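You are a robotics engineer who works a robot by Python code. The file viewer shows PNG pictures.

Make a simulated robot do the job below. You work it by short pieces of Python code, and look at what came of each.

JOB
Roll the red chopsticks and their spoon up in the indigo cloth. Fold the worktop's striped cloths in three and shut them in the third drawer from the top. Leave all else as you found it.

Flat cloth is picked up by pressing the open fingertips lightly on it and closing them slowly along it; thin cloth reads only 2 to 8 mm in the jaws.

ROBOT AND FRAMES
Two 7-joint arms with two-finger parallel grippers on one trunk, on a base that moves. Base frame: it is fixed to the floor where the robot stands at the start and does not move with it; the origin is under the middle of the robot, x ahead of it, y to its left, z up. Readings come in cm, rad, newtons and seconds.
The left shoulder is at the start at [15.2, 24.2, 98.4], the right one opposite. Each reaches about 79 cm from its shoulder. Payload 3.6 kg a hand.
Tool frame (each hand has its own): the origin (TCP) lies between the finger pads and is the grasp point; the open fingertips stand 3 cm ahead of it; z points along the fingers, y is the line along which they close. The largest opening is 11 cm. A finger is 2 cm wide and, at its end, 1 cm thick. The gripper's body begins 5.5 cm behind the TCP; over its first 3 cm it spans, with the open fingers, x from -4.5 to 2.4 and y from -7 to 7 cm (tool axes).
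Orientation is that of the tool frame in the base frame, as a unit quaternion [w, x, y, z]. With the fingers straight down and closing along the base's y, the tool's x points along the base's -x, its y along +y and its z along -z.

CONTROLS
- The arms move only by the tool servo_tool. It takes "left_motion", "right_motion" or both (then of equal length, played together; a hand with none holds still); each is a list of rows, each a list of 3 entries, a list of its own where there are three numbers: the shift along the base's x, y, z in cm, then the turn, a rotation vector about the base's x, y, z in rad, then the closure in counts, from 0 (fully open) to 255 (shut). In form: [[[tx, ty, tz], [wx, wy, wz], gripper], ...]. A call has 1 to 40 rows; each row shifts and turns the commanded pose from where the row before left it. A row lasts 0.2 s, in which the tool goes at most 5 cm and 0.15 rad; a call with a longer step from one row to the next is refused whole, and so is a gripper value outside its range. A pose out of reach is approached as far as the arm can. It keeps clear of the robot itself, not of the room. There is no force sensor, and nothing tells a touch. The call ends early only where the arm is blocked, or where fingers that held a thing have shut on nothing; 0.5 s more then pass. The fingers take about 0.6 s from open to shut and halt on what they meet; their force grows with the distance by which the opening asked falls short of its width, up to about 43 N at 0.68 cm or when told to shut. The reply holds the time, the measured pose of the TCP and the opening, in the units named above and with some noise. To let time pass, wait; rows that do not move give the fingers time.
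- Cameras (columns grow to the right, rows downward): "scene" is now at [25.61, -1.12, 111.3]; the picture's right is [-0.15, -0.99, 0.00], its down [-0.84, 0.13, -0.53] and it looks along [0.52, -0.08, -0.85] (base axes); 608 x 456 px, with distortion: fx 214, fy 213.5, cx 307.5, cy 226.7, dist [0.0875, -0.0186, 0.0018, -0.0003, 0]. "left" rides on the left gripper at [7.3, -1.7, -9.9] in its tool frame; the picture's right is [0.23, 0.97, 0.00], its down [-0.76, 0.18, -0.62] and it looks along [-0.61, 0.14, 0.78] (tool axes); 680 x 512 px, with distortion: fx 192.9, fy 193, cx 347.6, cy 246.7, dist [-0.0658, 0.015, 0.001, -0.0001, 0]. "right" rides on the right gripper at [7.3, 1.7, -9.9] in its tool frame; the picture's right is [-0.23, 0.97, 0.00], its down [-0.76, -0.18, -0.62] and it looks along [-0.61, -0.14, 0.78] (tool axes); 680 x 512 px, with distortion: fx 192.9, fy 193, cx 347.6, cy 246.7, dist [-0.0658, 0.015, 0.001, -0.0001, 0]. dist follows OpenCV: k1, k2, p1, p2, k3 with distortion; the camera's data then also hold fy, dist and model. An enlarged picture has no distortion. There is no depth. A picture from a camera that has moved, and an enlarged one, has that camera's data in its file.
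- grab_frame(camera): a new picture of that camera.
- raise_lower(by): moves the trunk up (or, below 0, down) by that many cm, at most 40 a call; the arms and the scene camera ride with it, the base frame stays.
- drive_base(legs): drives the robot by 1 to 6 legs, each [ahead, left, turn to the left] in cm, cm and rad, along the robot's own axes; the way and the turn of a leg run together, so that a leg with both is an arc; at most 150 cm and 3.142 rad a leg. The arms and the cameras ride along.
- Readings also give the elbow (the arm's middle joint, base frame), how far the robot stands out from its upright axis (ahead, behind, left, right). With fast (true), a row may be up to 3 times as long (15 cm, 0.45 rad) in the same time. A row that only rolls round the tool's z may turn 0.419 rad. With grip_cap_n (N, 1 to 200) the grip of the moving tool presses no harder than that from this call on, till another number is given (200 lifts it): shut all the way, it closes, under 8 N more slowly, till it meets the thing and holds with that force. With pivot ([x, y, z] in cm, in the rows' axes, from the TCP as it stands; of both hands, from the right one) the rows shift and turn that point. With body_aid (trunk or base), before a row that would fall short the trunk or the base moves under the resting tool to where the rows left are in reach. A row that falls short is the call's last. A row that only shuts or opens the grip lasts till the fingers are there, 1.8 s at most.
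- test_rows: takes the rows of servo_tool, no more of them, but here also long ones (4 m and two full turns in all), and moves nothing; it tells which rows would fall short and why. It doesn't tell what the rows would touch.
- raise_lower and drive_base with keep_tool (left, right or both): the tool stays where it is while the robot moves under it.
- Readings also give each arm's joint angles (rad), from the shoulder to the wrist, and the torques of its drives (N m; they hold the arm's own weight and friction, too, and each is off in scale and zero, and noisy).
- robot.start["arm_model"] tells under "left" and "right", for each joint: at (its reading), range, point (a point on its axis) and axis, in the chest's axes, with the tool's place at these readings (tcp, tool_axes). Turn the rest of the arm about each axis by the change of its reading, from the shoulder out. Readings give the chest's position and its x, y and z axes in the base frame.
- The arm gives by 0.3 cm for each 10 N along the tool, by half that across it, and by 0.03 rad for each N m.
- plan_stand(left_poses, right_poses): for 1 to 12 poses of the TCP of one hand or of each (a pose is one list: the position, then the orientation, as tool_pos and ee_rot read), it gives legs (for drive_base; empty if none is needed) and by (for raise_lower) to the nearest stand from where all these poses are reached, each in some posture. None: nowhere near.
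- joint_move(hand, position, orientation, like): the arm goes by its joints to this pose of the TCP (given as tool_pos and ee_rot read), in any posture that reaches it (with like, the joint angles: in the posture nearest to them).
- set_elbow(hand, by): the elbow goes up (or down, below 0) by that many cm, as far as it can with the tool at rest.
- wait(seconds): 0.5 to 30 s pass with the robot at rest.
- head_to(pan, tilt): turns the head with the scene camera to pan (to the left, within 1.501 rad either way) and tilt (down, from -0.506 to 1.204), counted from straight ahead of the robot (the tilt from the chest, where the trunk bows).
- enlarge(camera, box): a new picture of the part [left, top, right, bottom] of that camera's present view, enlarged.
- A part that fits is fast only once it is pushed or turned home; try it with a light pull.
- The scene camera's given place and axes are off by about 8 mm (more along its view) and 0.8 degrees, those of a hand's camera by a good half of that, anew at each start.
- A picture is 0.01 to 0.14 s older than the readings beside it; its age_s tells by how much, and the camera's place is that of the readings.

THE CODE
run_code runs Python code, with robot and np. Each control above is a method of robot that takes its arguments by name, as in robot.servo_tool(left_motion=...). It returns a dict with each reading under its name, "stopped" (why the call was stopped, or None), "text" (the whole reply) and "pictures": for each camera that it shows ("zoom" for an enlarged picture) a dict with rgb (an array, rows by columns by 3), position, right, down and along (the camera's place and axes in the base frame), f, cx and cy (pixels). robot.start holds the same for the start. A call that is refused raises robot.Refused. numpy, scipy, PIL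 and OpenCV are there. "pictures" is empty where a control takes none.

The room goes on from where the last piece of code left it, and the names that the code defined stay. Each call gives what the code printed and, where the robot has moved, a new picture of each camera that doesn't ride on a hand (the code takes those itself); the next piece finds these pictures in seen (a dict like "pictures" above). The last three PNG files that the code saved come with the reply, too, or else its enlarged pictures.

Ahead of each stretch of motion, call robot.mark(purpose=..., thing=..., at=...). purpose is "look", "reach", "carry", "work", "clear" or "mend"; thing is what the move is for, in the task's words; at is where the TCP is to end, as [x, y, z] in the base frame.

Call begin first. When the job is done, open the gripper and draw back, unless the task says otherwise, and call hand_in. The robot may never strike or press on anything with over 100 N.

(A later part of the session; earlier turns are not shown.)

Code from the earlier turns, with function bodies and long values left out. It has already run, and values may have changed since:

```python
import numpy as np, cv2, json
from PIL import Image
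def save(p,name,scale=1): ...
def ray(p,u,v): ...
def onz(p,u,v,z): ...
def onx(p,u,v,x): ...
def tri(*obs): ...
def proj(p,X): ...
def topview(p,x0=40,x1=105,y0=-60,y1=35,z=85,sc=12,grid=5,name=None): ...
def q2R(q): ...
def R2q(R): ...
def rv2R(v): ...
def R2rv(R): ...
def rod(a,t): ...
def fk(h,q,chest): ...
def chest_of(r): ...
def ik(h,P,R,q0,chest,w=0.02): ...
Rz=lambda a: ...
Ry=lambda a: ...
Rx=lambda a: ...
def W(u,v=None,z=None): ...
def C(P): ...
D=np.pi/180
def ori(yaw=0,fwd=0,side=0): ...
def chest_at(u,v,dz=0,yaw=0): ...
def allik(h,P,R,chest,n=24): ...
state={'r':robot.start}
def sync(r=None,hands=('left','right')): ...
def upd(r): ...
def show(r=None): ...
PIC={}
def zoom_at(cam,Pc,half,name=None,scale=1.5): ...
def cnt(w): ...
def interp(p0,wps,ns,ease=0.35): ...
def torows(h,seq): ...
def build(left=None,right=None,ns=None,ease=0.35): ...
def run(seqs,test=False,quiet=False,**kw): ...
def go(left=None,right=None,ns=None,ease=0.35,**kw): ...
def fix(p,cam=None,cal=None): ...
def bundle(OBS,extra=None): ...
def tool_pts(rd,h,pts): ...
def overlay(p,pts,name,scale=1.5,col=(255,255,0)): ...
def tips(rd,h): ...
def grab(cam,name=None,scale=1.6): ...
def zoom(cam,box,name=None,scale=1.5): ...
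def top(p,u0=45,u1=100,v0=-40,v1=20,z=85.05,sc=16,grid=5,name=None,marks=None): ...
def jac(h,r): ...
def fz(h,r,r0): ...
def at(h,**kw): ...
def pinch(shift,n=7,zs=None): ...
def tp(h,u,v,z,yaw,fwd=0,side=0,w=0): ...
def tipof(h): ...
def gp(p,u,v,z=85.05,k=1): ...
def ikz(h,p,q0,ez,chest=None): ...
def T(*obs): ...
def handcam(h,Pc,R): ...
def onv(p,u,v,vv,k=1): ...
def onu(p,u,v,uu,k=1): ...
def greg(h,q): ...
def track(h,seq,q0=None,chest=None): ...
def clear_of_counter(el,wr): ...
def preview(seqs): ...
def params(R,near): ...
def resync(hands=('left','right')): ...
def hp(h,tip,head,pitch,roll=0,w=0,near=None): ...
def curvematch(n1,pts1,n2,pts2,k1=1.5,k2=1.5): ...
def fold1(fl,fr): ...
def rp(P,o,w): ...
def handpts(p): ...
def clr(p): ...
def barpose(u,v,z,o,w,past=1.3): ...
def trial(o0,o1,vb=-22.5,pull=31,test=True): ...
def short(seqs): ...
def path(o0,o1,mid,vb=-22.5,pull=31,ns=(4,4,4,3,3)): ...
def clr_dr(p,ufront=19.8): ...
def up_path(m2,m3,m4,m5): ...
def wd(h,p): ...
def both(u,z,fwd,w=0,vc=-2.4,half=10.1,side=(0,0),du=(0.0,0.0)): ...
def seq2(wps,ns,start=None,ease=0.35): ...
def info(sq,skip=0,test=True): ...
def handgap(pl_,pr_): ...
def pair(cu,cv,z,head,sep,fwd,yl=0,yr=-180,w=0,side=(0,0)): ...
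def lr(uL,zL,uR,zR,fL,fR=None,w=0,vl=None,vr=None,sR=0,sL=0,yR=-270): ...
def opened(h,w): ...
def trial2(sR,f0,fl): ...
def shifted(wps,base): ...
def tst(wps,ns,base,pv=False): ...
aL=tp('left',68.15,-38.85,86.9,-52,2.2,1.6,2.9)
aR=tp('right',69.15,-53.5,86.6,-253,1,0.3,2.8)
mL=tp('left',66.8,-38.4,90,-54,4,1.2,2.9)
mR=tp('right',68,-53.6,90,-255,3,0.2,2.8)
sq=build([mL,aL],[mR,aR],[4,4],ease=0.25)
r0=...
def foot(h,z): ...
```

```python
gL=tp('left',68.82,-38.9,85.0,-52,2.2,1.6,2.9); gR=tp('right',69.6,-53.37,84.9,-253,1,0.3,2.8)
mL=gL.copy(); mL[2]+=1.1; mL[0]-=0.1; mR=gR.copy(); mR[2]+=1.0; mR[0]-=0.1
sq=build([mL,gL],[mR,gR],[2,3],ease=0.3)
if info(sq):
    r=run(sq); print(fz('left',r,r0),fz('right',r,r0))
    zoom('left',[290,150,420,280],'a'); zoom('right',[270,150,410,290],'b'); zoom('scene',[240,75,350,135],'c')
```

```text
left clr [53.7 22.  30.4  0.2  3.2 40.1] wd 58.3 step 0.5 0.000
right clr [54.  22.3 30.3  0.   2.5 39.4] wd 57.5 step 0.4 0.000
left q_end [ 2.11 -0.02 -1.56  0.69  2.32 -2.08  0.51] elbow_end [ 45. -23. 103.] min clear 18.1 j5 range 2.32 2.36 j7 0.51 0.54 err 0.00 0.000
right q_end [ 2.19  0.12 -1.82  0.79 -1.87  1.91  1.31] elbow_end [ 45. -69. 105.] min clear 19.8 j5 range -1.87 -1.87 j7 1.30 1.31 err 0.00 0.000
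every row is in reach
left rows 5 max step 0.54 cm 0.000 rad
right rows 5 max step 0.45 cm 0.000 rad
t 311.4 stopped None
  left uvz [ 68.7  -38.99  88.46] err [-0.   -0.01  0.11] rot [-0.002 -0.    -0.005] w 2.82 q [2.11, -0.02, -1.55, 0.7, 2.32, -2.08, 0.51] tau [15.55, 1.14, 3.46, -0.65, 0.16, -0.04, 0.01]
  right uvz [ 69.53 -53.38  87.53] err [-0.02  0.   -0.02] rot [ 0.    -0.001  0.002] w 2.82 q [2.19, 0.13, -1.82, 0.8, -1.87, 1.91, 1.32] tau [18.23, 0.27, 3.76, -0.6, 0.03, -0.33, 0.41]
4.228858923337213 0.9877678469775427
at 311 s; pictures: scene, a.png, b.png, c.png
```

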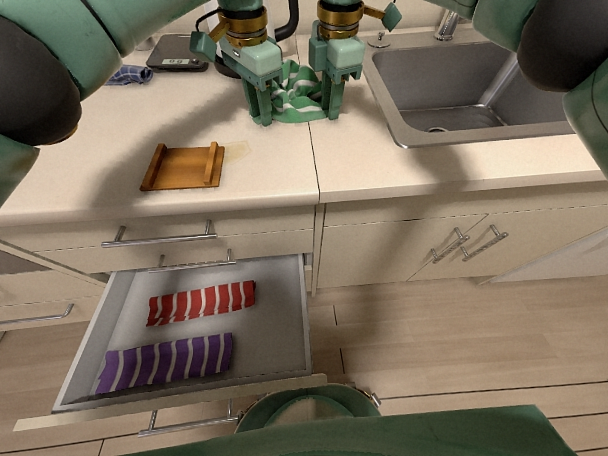

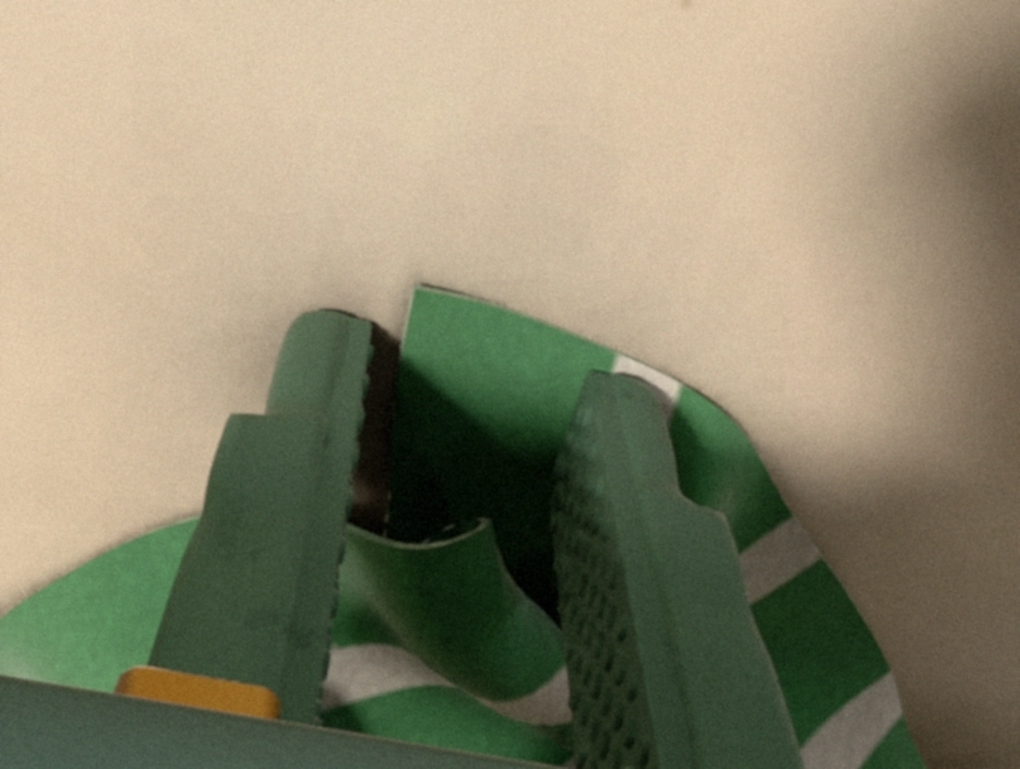

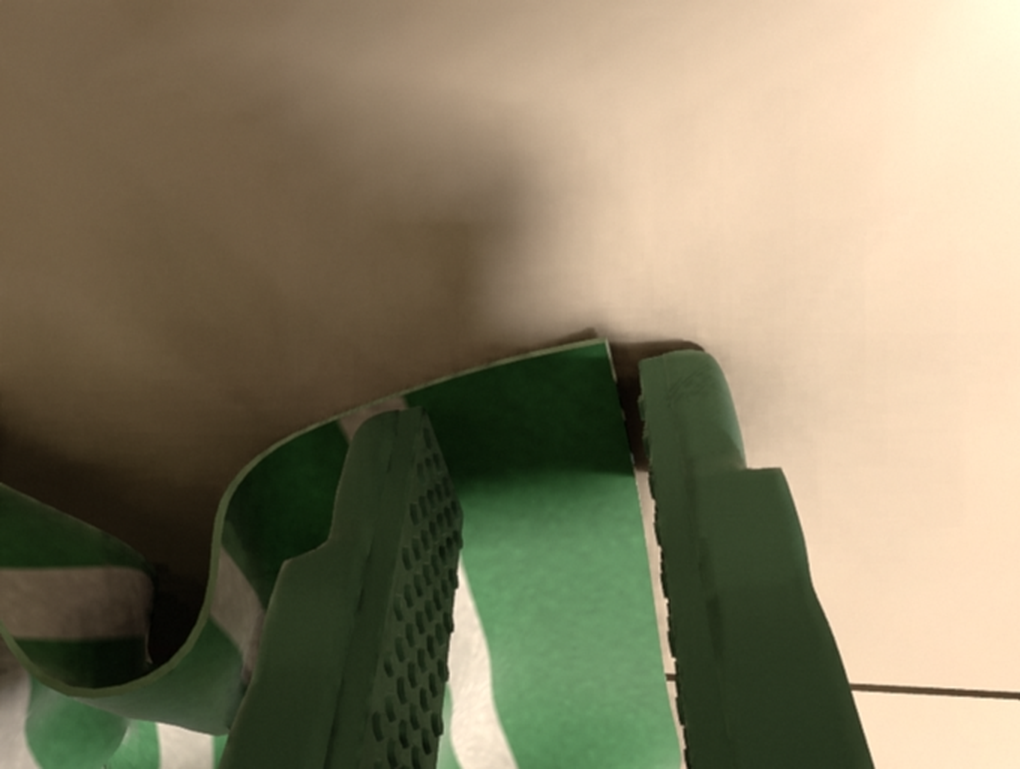

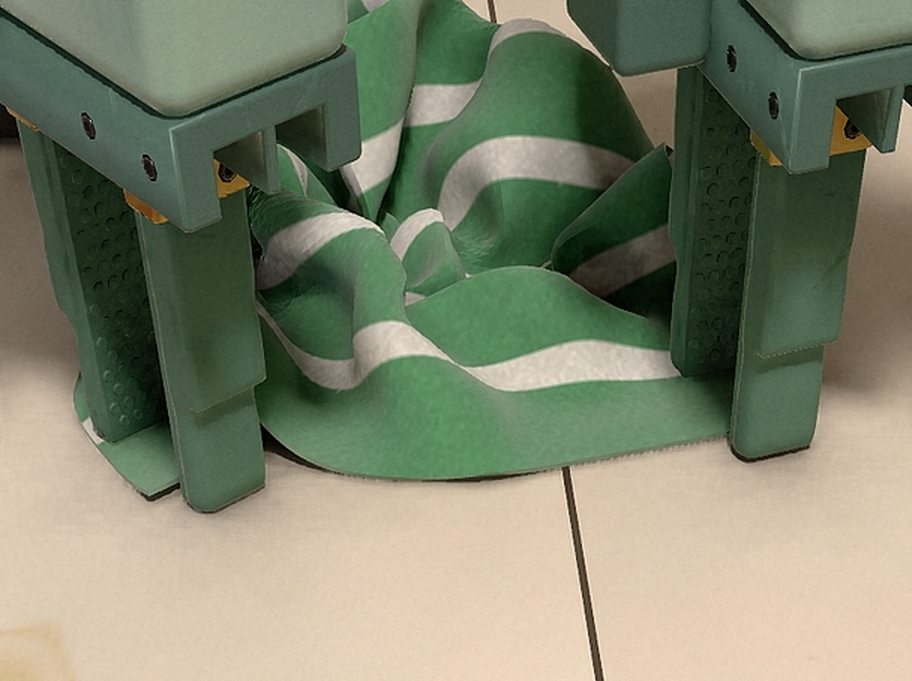

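```python
a=at('left',dz=-0.15); b_=at('right',dz=-0.33)
seqs={}
for h,p0,hd in(('left',a,38),('right',b_,17)):
    p1=p0.copy(); p1[:2]+=1.25*np.array([np.cos(hd*D),np.sin(hd*D)]); p1[6]=0
    seqs[h]=np.array([p0]+[p0+(p1-p0)*t for t in np.r_[np.arange(1,8)/7,1]])
r=run(seqs); print(fz('left',r,r0),fz('right',r,r0))
zoom('left',[290,150,420,280],'a'); zoom('right',[270,150,410,290],'b'); zoom('scene',[240,75,350,135],'c')
```

```text
left rows 9 max step 0.18 cm 0.000 rad
right rows 9 max step 0.33 cm 0.000 rad
t 313.4 stopped None
  left uvz [ 69.54 -38.23  88.51] err [-0.15 -0.01  0.31] rot [-0.007 -0.004 -0.001] w 0.22 q [2.1, -0.04, -1.54, 0.62, 2.3, -2.08, 0.45] tau [13.98, 1.2, 2.44, -0.79, -0.34, -0.06, -0.05]
  right uvz [ 70.57 -53.07  87.5 ] err [-0.17 -0.05  0.28] rot [ 0.005 -0.005 -0.001] w 0.22 q [2.17, 0.06, -1.82, 0.67, -1.87, 1.92, 1.25] tau [15.81, -0.32, 2.14, -0.94, -0.04, -0.49, 0.34]
7.248430863276429 5.5394666461383695
at 313 s; pictures: scene, a.png, b.png, c.png
```

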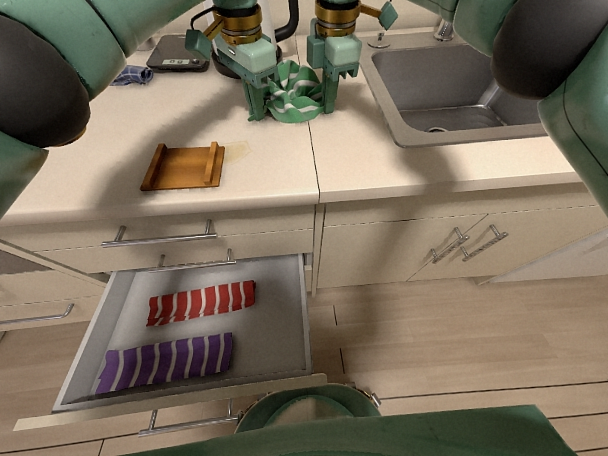

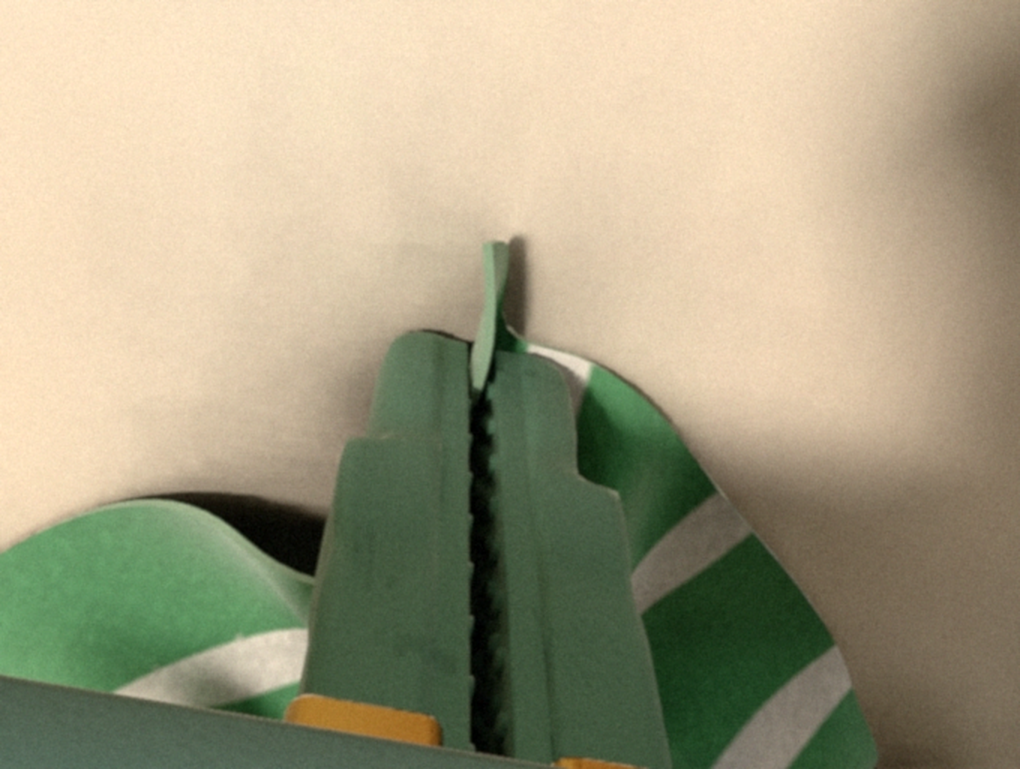

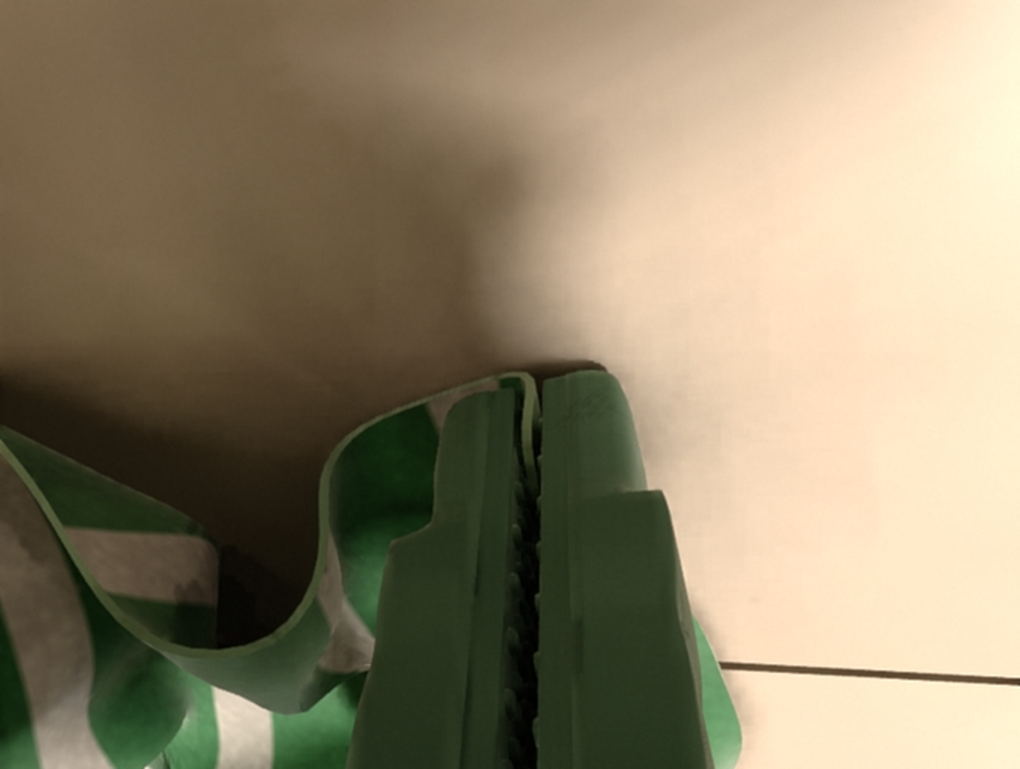

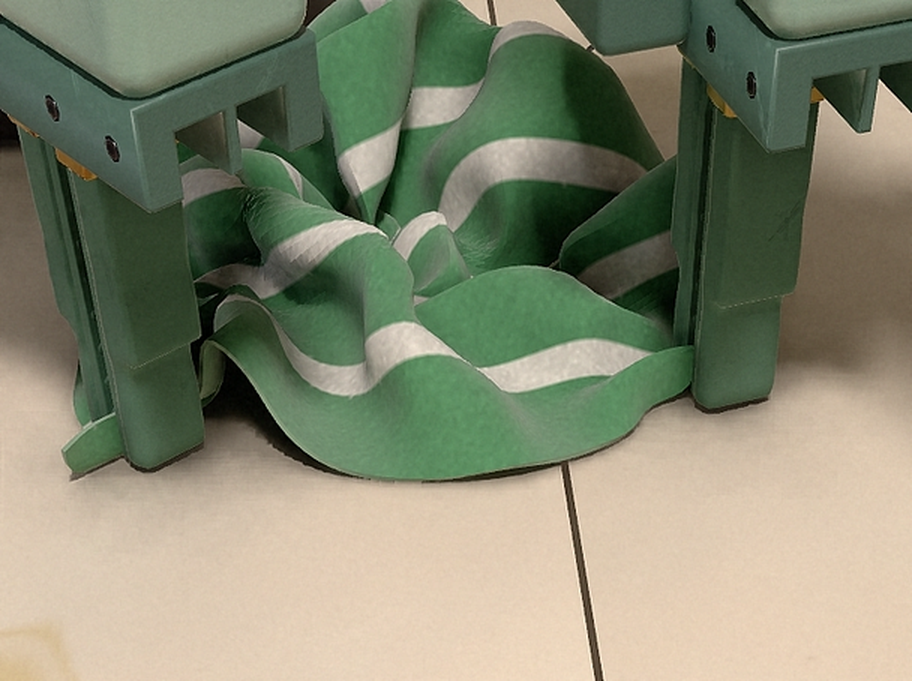

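```python
wps=[(tp('left',68.5,-38.2,90,-62,6,1,0),tp('right',69.2,-53.8,90,-258,5,0,0)),lr(62,102,62,102,22,vl=-38,vr=-56),lr(53,116.5,53,116.5,38,vl=-37.7,vr=-57.0)]
sq=seq2(wps,[4,6,8],ease=0.2); print(min(handgap(a,b) for a,b in zip(sq['left'],sq['right'])))
if info(sq):
    robot.mark(purpose='carry',thing='green striped cloth',at=W(wps[-1][1][:3]).tolist())
    r=run(sq); print(C(r['right_elbow']),C(r['left_elbow']))
    r=upd(robot.head_to(pan=-0.1,tilt=0.55))
    grab('left','a'); grab('right','b'); p=grab('scene'); uv=proj(p,np.array([W([53,-33,119]),W([53,-62,119]),W([53,-33,86]),W([53,-62,86])]))
    zoom('scene',[uv[:,0].min()-45,uv[:,1].min()-5,uv[:,0].max()+45,uv[:,1].max()+5],'c')
```

```text
3.400417121117725
left clr [55.7 24.  32.1  0.8  3.8 40.7] wd 47.5 step 2.7 0.121
right clr [55.7 23.9 32.2  0.   2.9 39.8] wd 44.6 step 2.7 0.072
left q_end [ 2.75  0.32 -1.37  1.52  2.53 -2.28  0.48] elbow_end [ 34. -12. 121.] min clear 18.3 j5 range 2.30 2.53 j7 0.29 0.48 err 0.00 0.000
right q_end [ 2.89  0.55 -1.58  1.67 -2.03  2.09  2.  ] elbow_end [ 31. -82. 121.] min clear 19.7 j5 range -2.03 -1.87 j7 1.25 2.02 err 0.00 0.000
every row is in reach
left rows 18 max step 2.71 cm 0.121 rad
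right rows 18 max step 2.71 cm 0.072 rad
t 317.4 stopped None
  left uvz [ 51.2  -37.69 119.15] err [ 0.05  0.01 -0.06] rot [ 0.001  0.003 -0.003] w 0.2 q [2.76, 0.32, -1.37, 1.52, 2.53, -2.28, 0.48] tau [10.82, 1.44, 4.38, -3.89, -0.6, -0.22, -0.03]
  right uvz [ 51.17 -56.99 118.44] err [ 0.02  0.01 -0.07] rot [-0.003  0.002  0.003] w 0.22 q [2.8, 0.55, -1.44, 1.67, -2.18, 2.23, 1.93] tau [9.8, -1.51, 3.45, -2.86, -0.46, -0.81, 0.35]
[ 32.57142805 -81.62222844 119.88      ] [ 34.3430307  -12.50297335 121.        ]
at 319 s; pictures: scene, a.png, b.png, c.png
```

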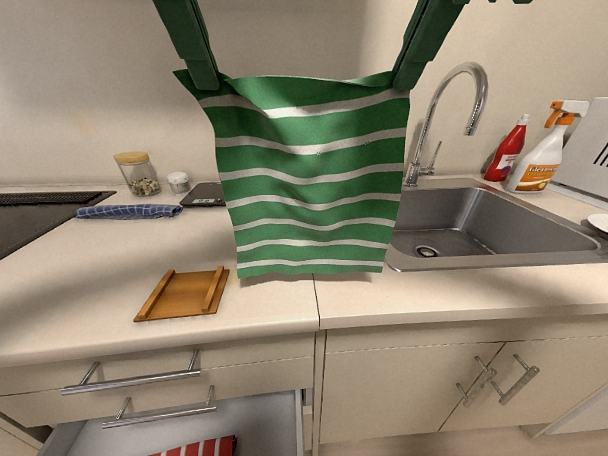

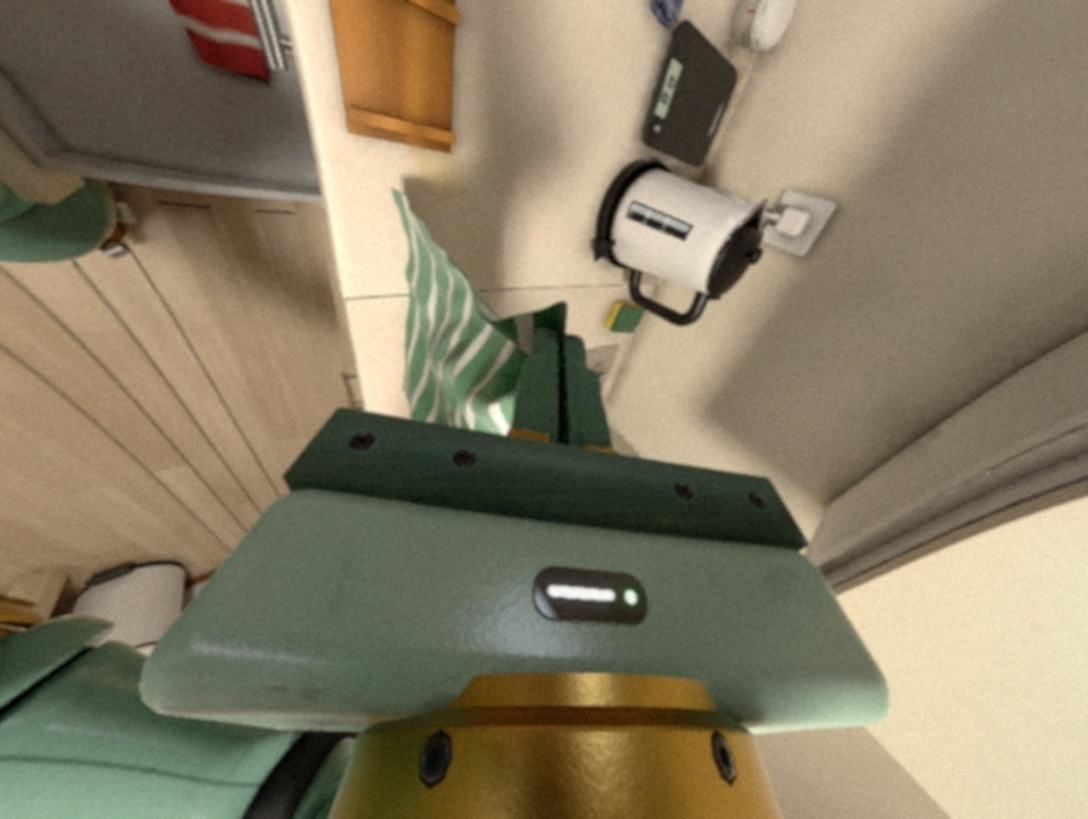

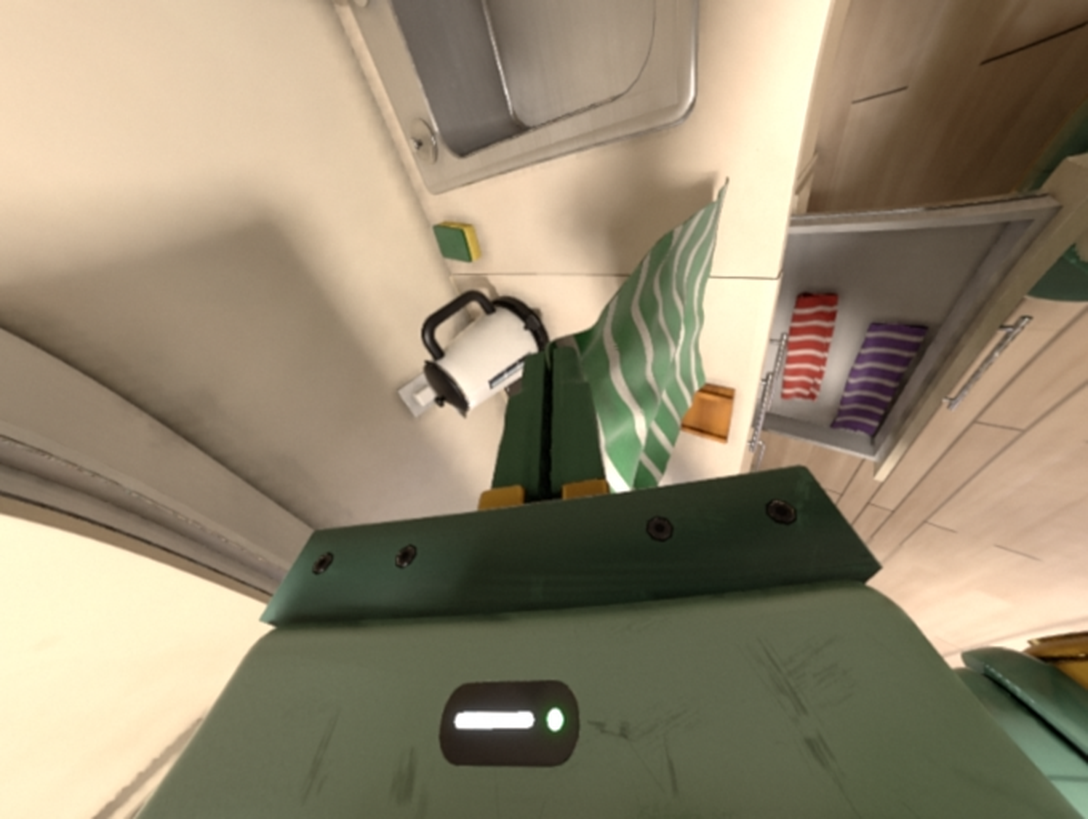

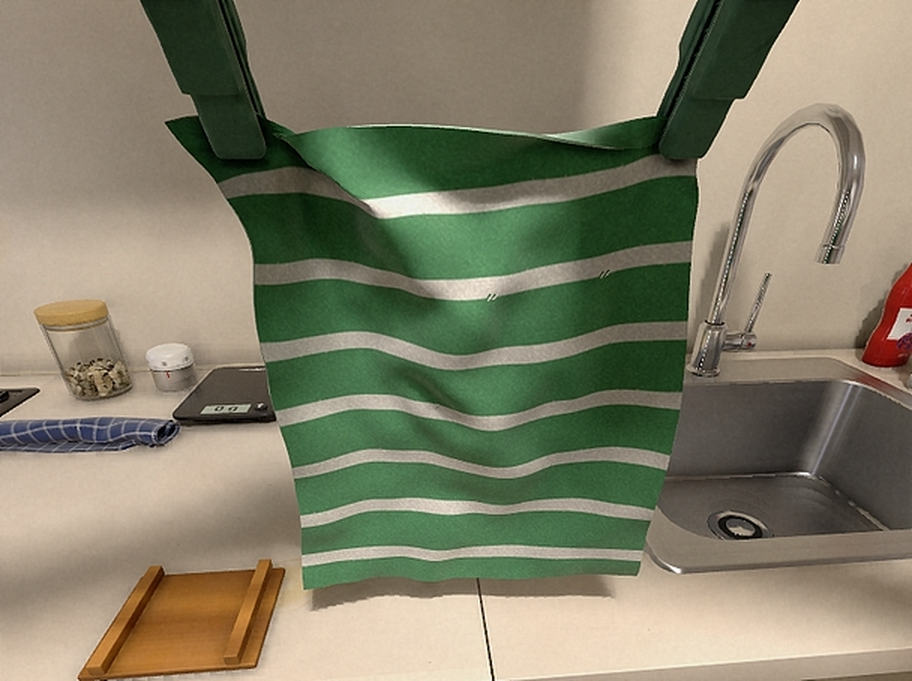

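```python
print('LL',T(('a',393,190,1.6),('c',303,589,1.5)),'LR',T(('b',727,178,1.6),('c',638,575,1.5)),'TL',T(('a',565,302,1.6),('c',164,121,1.5)))
print('left stripes',[onu(PIC['c'],*x,52.8,1.5).tolist() for x in[(222,188),(254,273),(264,352),(279,417),(293,474),(302,521),(302,560)]])
print('right stripes',[onu(PIC['c'],*x,53,1.5).tolist() for x in[(697,166),(692,250),(687,329),(681,400),(669,461),(654,516),(642,557)]])
print(tipof('left'),tipof('right'))
```

```text
LL (array([ 52.95, -35.69,  89.65]), [0.05, 0.05]) LR (array([ 52.38, -59.94,  89.57]), [0.05, 0.05]) TL (array([ 52.27, -34.82, 116.95]), [0.02, 0.02])
left stripes [[52.8, -36.3, 114.5], [52.8, -36.9, 110.9], [52.8, -36.6, 107.0], [52.8, -36.7, 103.2], [52.8, -36.8, 99.4], [52.8, -36.7, 95.8], [52.8, -36.2, 92.5]]
right stripes [[53.0, -58.3, 115.3], [53.0, -59.0, 111.6], [53.0, -59.7, 107.5], [53.0, -60.4, 103.2], [53.0, -60.6, 98.9], [53.0, -60.5, 94.4], [53.0, -60.3, 90.7]]
[ 53.  -37.7 116.5] [ 53.  -57.  116.5]
at 319 s; pictures: none, as the robot has not moved
```

```python
r=upd(robot.head_to(pan=-0.1,tilt=1.0))
vL,vR=-37.6,-57.5
lay=[lr(50.3,112.8,50.3,112.8,34),lr(52,111.2,52,111.2,32),lr(57,109.2,57,109.2,30),lr(63.5,104.3,63.5,104.3,26),lr(68,98.8,68,98.8,22),lr(69.6,94.6,69.6,94.6,20)]
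sq=seq2(lay,[4,2,4,4,4,3],ease=0.25)
if info(sq):
    robot.mark(purpose='work',thing='green striped cloth (lay flat)',at=W(lay[-1][1][:3]).tolist())
    r=run(sq)
    grab('left','a'); grab('right','b'); p=zoom('scene',[200,60,420,215],'c',scale=0); _=top(p,u0=44,u1=76,v0=-68,v1=-28,z=85.2,sc=22,name='ptop')
```

```text
left clr [59.4 28.7 39.3  9.6 12.6 49.5] wd 44.6 step 2.2 0.022
right clr [58.9 28.1 38.7  8.9 11.9 48.8] wd 41.4 step 2.2 0.022
left q_end [ 2.18  0.17 -1.36  1.09  2.08 -2.08  0.02] elbow_end [ 44. -17. 106.] min clear 20.9 j5 range 2.08 2.60 j7 0.02 0.57 err 0.00 0.000
right q_end [ 2.27  0.41 -1.56  1.27 -2.21  1.9   1.82] elbow_end [ 42. -78. 108.] min clear 23.1 j5 range -2.21 -2.14 j7 1.82 2.02 err 0.00 0.000
every row is in reach
left rows 21 max step 2.22 cm 0.022 rad
right rows 21 max step 2.22 cm 0.022 rad
t 325.7 stopped None
  left uvz [ 68.56 -37.6   97.77] err [-0.01 -0.    0.  ] rot [-0.    -0.005 -0.001] w 0.2 q [2.19, 0.18, -1.38, 1.1, 2.08, -2.06, 0.02] tau [17.0, 1.6, 5.77, -0.91, -0.39, -0.11, 0.0]
  right uvz [ 68.66 -57.52  97.04] err [ 0.09 -0.02 -0.03] rot [-0.002  0.003  0.003] w 0.2 q [2.27, 0.41, -1.56, 1.26, -2.21, 1.91, 1.82] tau [17.17, -0.47, 5.0, -0.51, -0.15, -0.39, 0.36]
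at 326 s; pictures: scene, a.png, b.png, ptop.png
```

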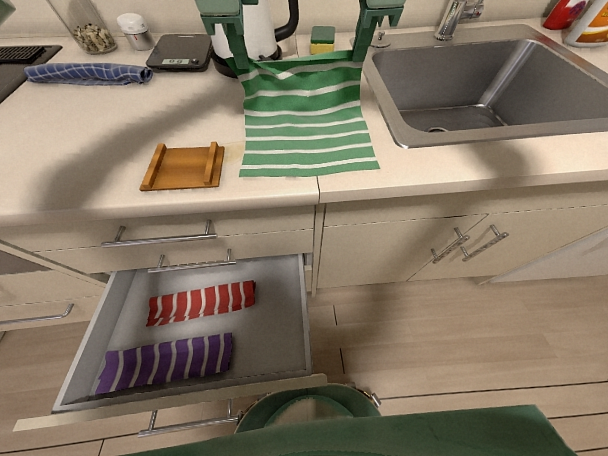

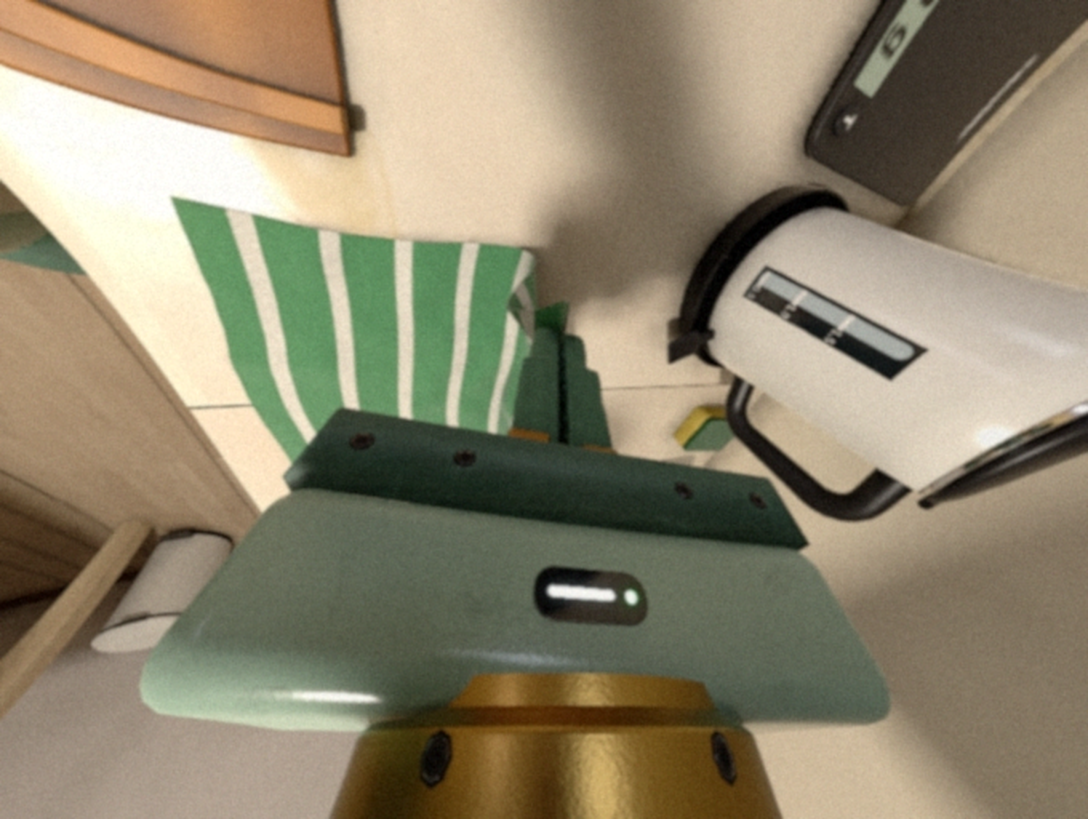

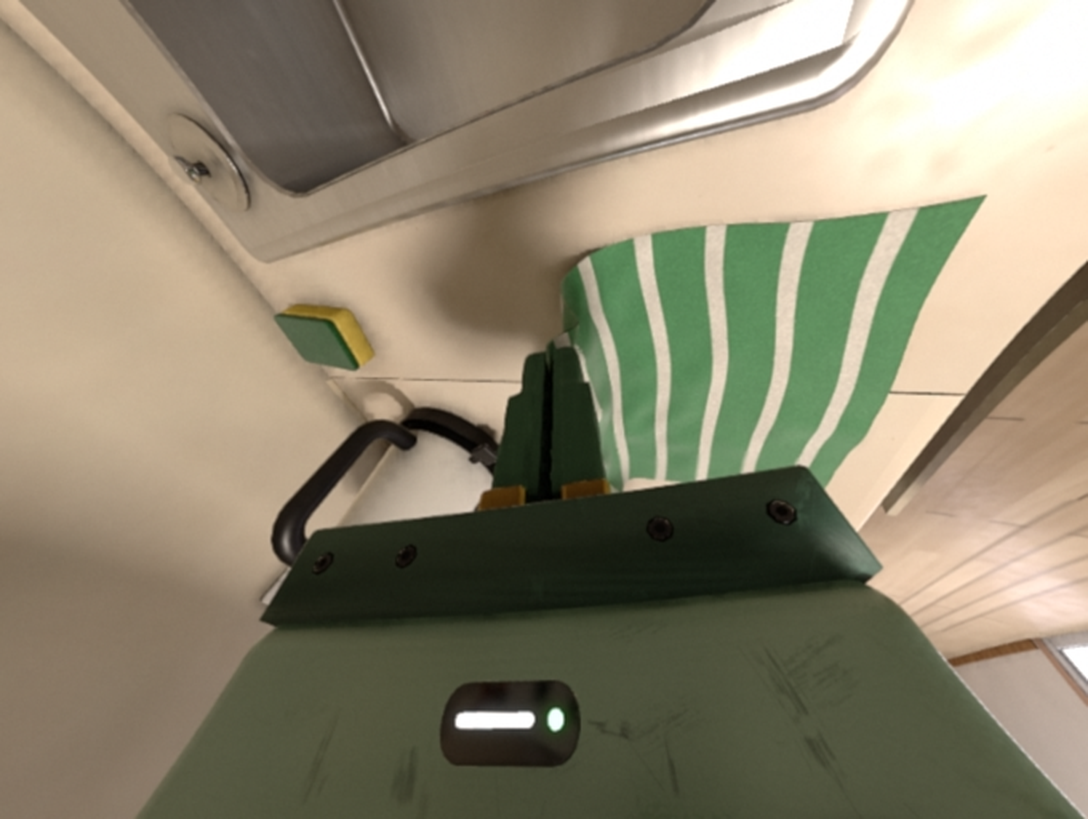

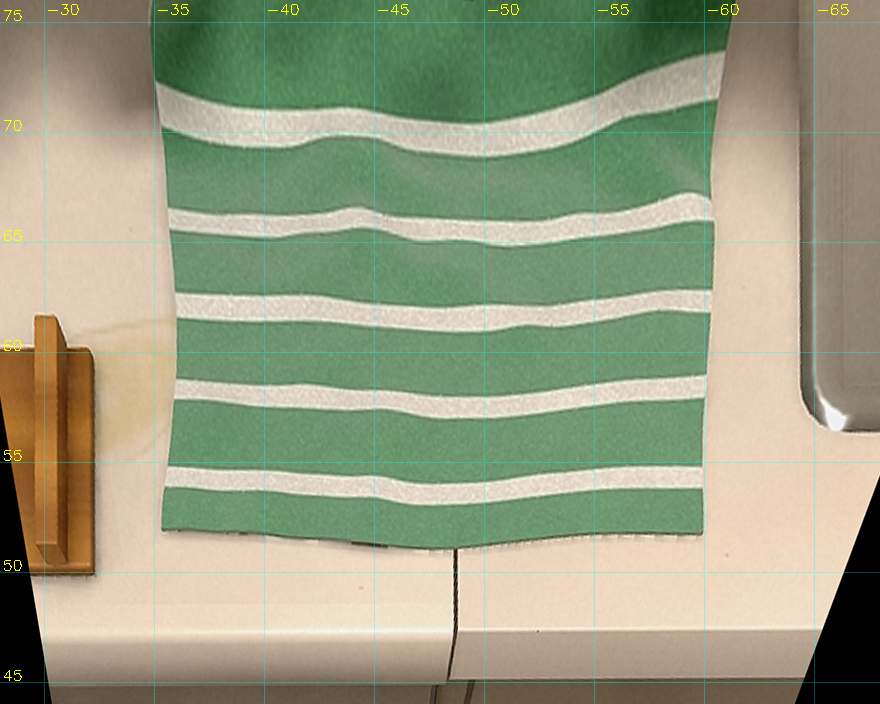

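```python
f=[lr(68.0,92.6,68.0,92.6,27),lr(65.4,89.8,65.4,89.8,35),lr(63.9,86.6,63.9,86.6,40)]
sq=seq2(f,[3,3,4],ease=0.3)
if info(sq):
    robot.mark(purpose='work',thing='green striped cloth (first fold)',at=W(f[-1][1][:3]).tolist())
    r=run(sq)
    zoom('left',[260,120,470,290],'a'); zoom('right',[220,120,440,290],'b'); p=zoom('scene',[200,60,420,215],'c',scale=0); _=top(p,u0=48,u1=78,v0=-68,v1=-28,z=85.4,sc=22,name='ptop')
```

```text
left clr [46.1 15.2 27.6  1.3  4.3 41.2] wd 40.6 step 1.5 0.051
right clr [45.6 14.5 26.9  0.6  3.6 40.5] wd 37.5 step 1.5 0.051
left q_end [ 2.03  0.42 -1.49  1.86  1.58 -1.89  0.45] elbow_end [ 43. -10. 101.] min clear 16.2 j5 range 1.58 2.06 j7 0.05 0.45 err 0.00 0.000
right q_end [ 2.09  0.67 -1.59  2.   -2.65  1.73  2.42] elbow_end [ 40. -85. 102.] min clear 17.3 j5 range -2.65 -2.23 j7 1.87 2.42 err 0.00 0.000
every row is in reach
left rows 10 max step 1.54 cm 0.051 rad
right rows 10 max step 1.54 cm 0.051 rad
t 328.1 stopped None
  left uvz [ 62.03 -37.57  89.22] err [ 0.06  0.03 -0.03] rot [-0.002  0.002 -0.002] w 0.2 q [2.02, 0.42, -1.48, 1.86, 1.58, -1.9, 0.45] tau [15.24, 0.18, 6.47, -0.57, -0.57, -0.42, -0.02]
  right uvz [ 61.99 -57.49  88.5 ] err [ 0.02  0.01 -0.05] rot [0.001 0.001 0.004] w 0.22 q [2.09, 0.67, -1.59, 2.0, -2.65, 1.72, 2.42] tau [13.78, -0.94, 6.06, -0.36, -0.72, -0.54, 0.4]
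at 328 s; pictures: scene, a.png, b.png, ptop.png
```

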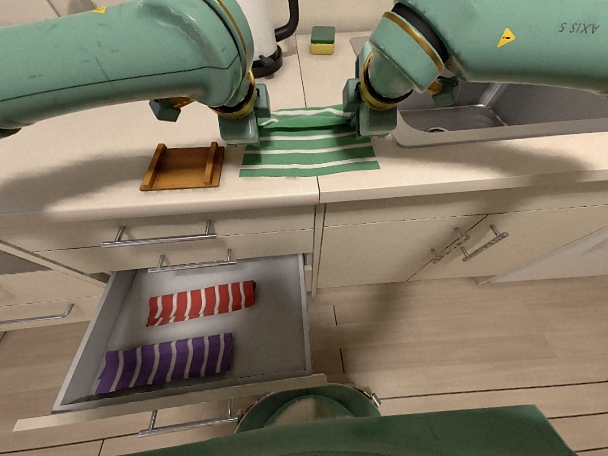

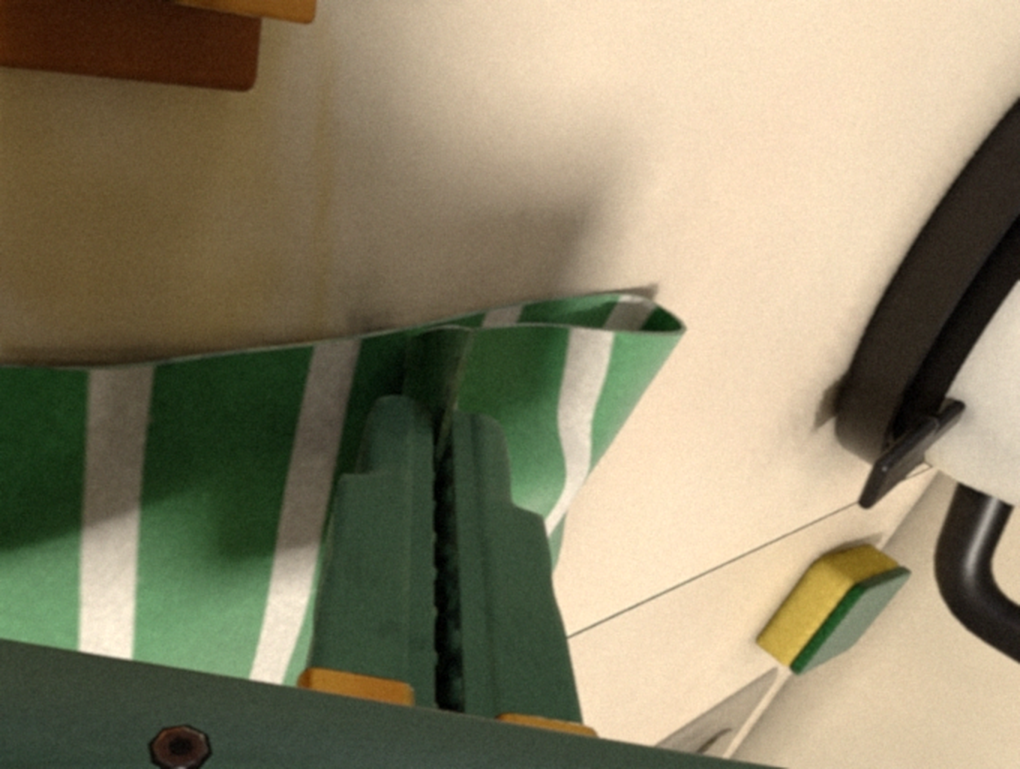

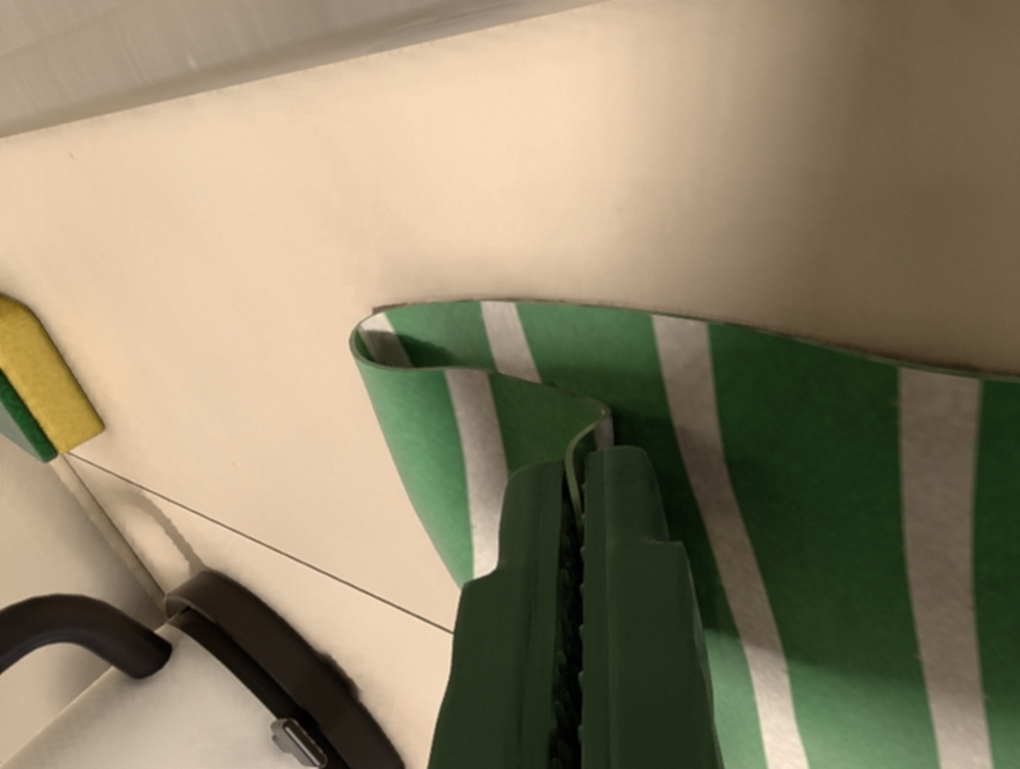

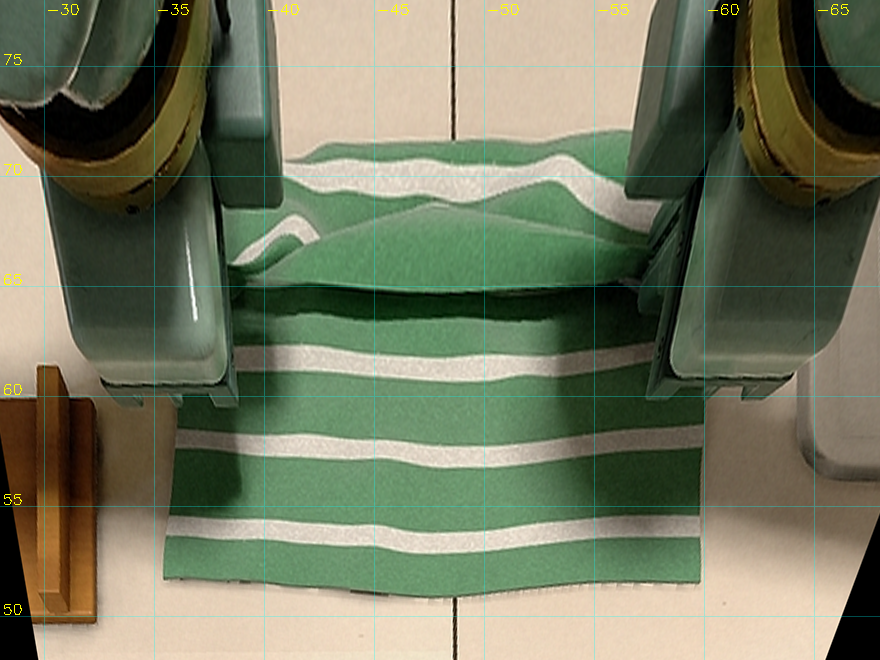

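```python
zoom('scene',[255,90,365,150],'c'); zoom('right',[250,200,420,330],'b')
```

```text
at 328 s; pictures: c.png, b.png
```

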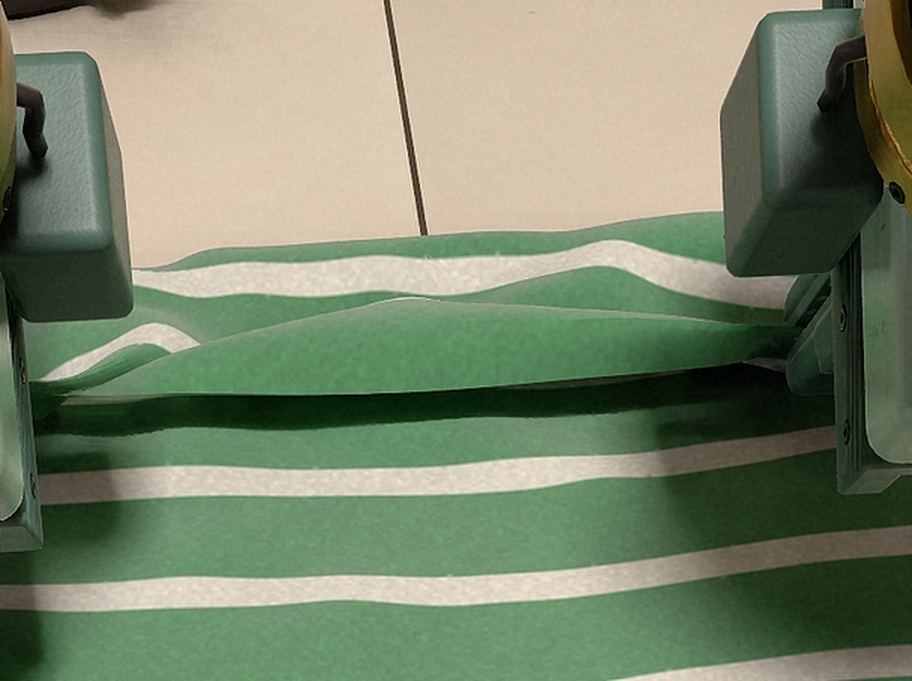

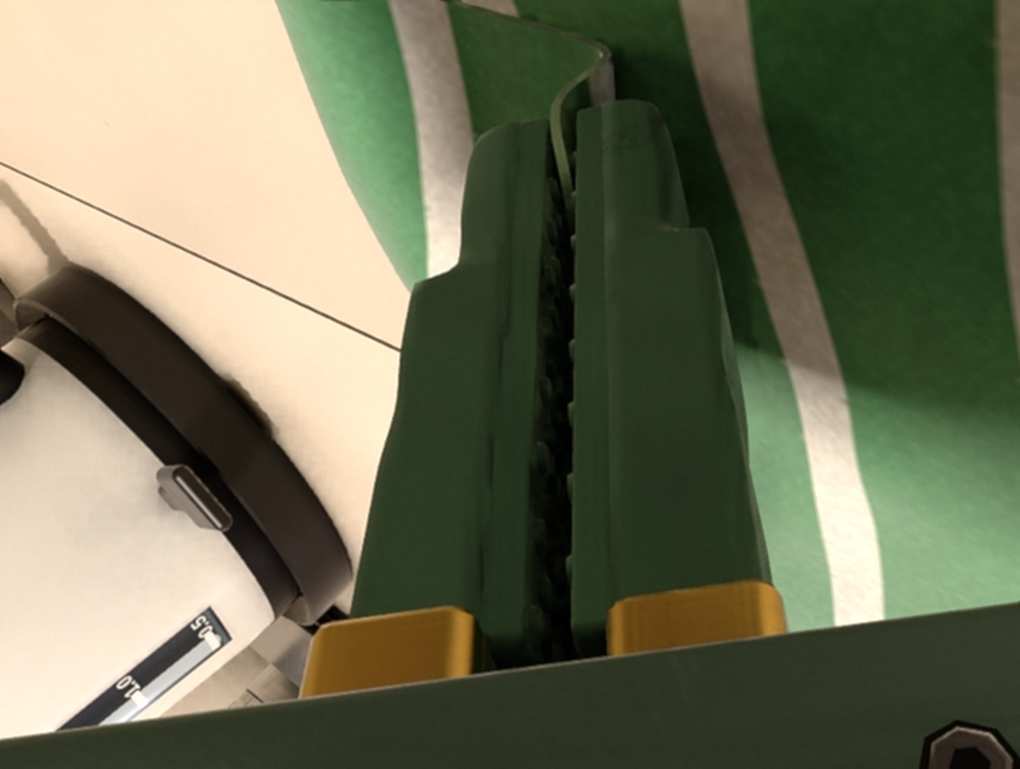

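```python
rel=lr(63.8,86.9,63.8,86.9,40,w=2.2); bk=lr(61.6,87.8,61.3,87.8,36,w=2.6)
up=lr(65,90.5,65,90.5,16,w=3.0,vl=-38.2,vr=-56.9,sL=-4); hov=lr(69.6,88.2,69.9,88.2,0,w=3.0,vl=-38.6,vr=-56.6,sL=-8)
sq=seq2([rel,bk,up,hov],[3,2,4,4],ease=0.3)
if info(sq):
    robot.mark(purpose='reach',thing='green striped cloth (first crease)',at=W(hov[1][:3]).tolist())
    r=run(sq); r0=r
    zoom('left',[220,120,440,290],'a'); zoom('right',[250,120,470,290],'b'); p=zoom('scene',[200,60,420,215],'c',scale=0); _=top(p,u0=48,u1=78,v0=-68,v1=-28,z=85.4,sc=22,name='ptop')
```

```text
left clr [46.  15.2 27.6  0.9  3.9 40.8] wd 40.0 step 1.8 0.103
right clr [45.4 14.6 27.   0.2  3.2 40.1] wd 36.5 step 1.9 0.100
left q_end [ 2.09 -0.02 -1.3   0.56  2.3  -2.18 -0.21] elbow_end [ 44. -23. 104.] min clear 15.9 j5 range 1.58 2.30 j7 -0.21 0.50 err 0.00 0.000
right q_end [ 2.19  0.16 -1.68  0.73 -2.08  2.1   1.43] elbow_end [ 45. -70. 106.] min clear 17.3 j5 range -2.65 -2.08 j7 1.43 2.42 err 0.00 0.000
every row is in reach
left rows 13 max step 1.81 cm 0.103 rad
right rows 13 max step 1.89 cm 0.100 rad
t 331.2 stopped None
  left uvz [ 69.58 -38.28  91.51] err [-0.02 -0.1  -0.01] rot [-0.002  0.003 -0.006] w 2.92 q [2.09, -0.02, -1.32, 0.56, 2.32, -2.17, -0.22] tau [18.04, 1.28, 3.3, 0.58, -0.07, 0.22, -0.04]
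  right uvz [ 69.87 -56.56  90.83] err [-0.03  0.04 -0.02] rot [-0.003 -0.003  0.004] w 3.08 q [2.19, 0.16, -1.69, 0.75, -2.07, 2.09, 1.45] tau [18.47, 0.12, 3.63, -0.08, -0.03, -0.35, 0.41]
at 331 s; pictures: scene, a.png, b.png, ptop.png
```

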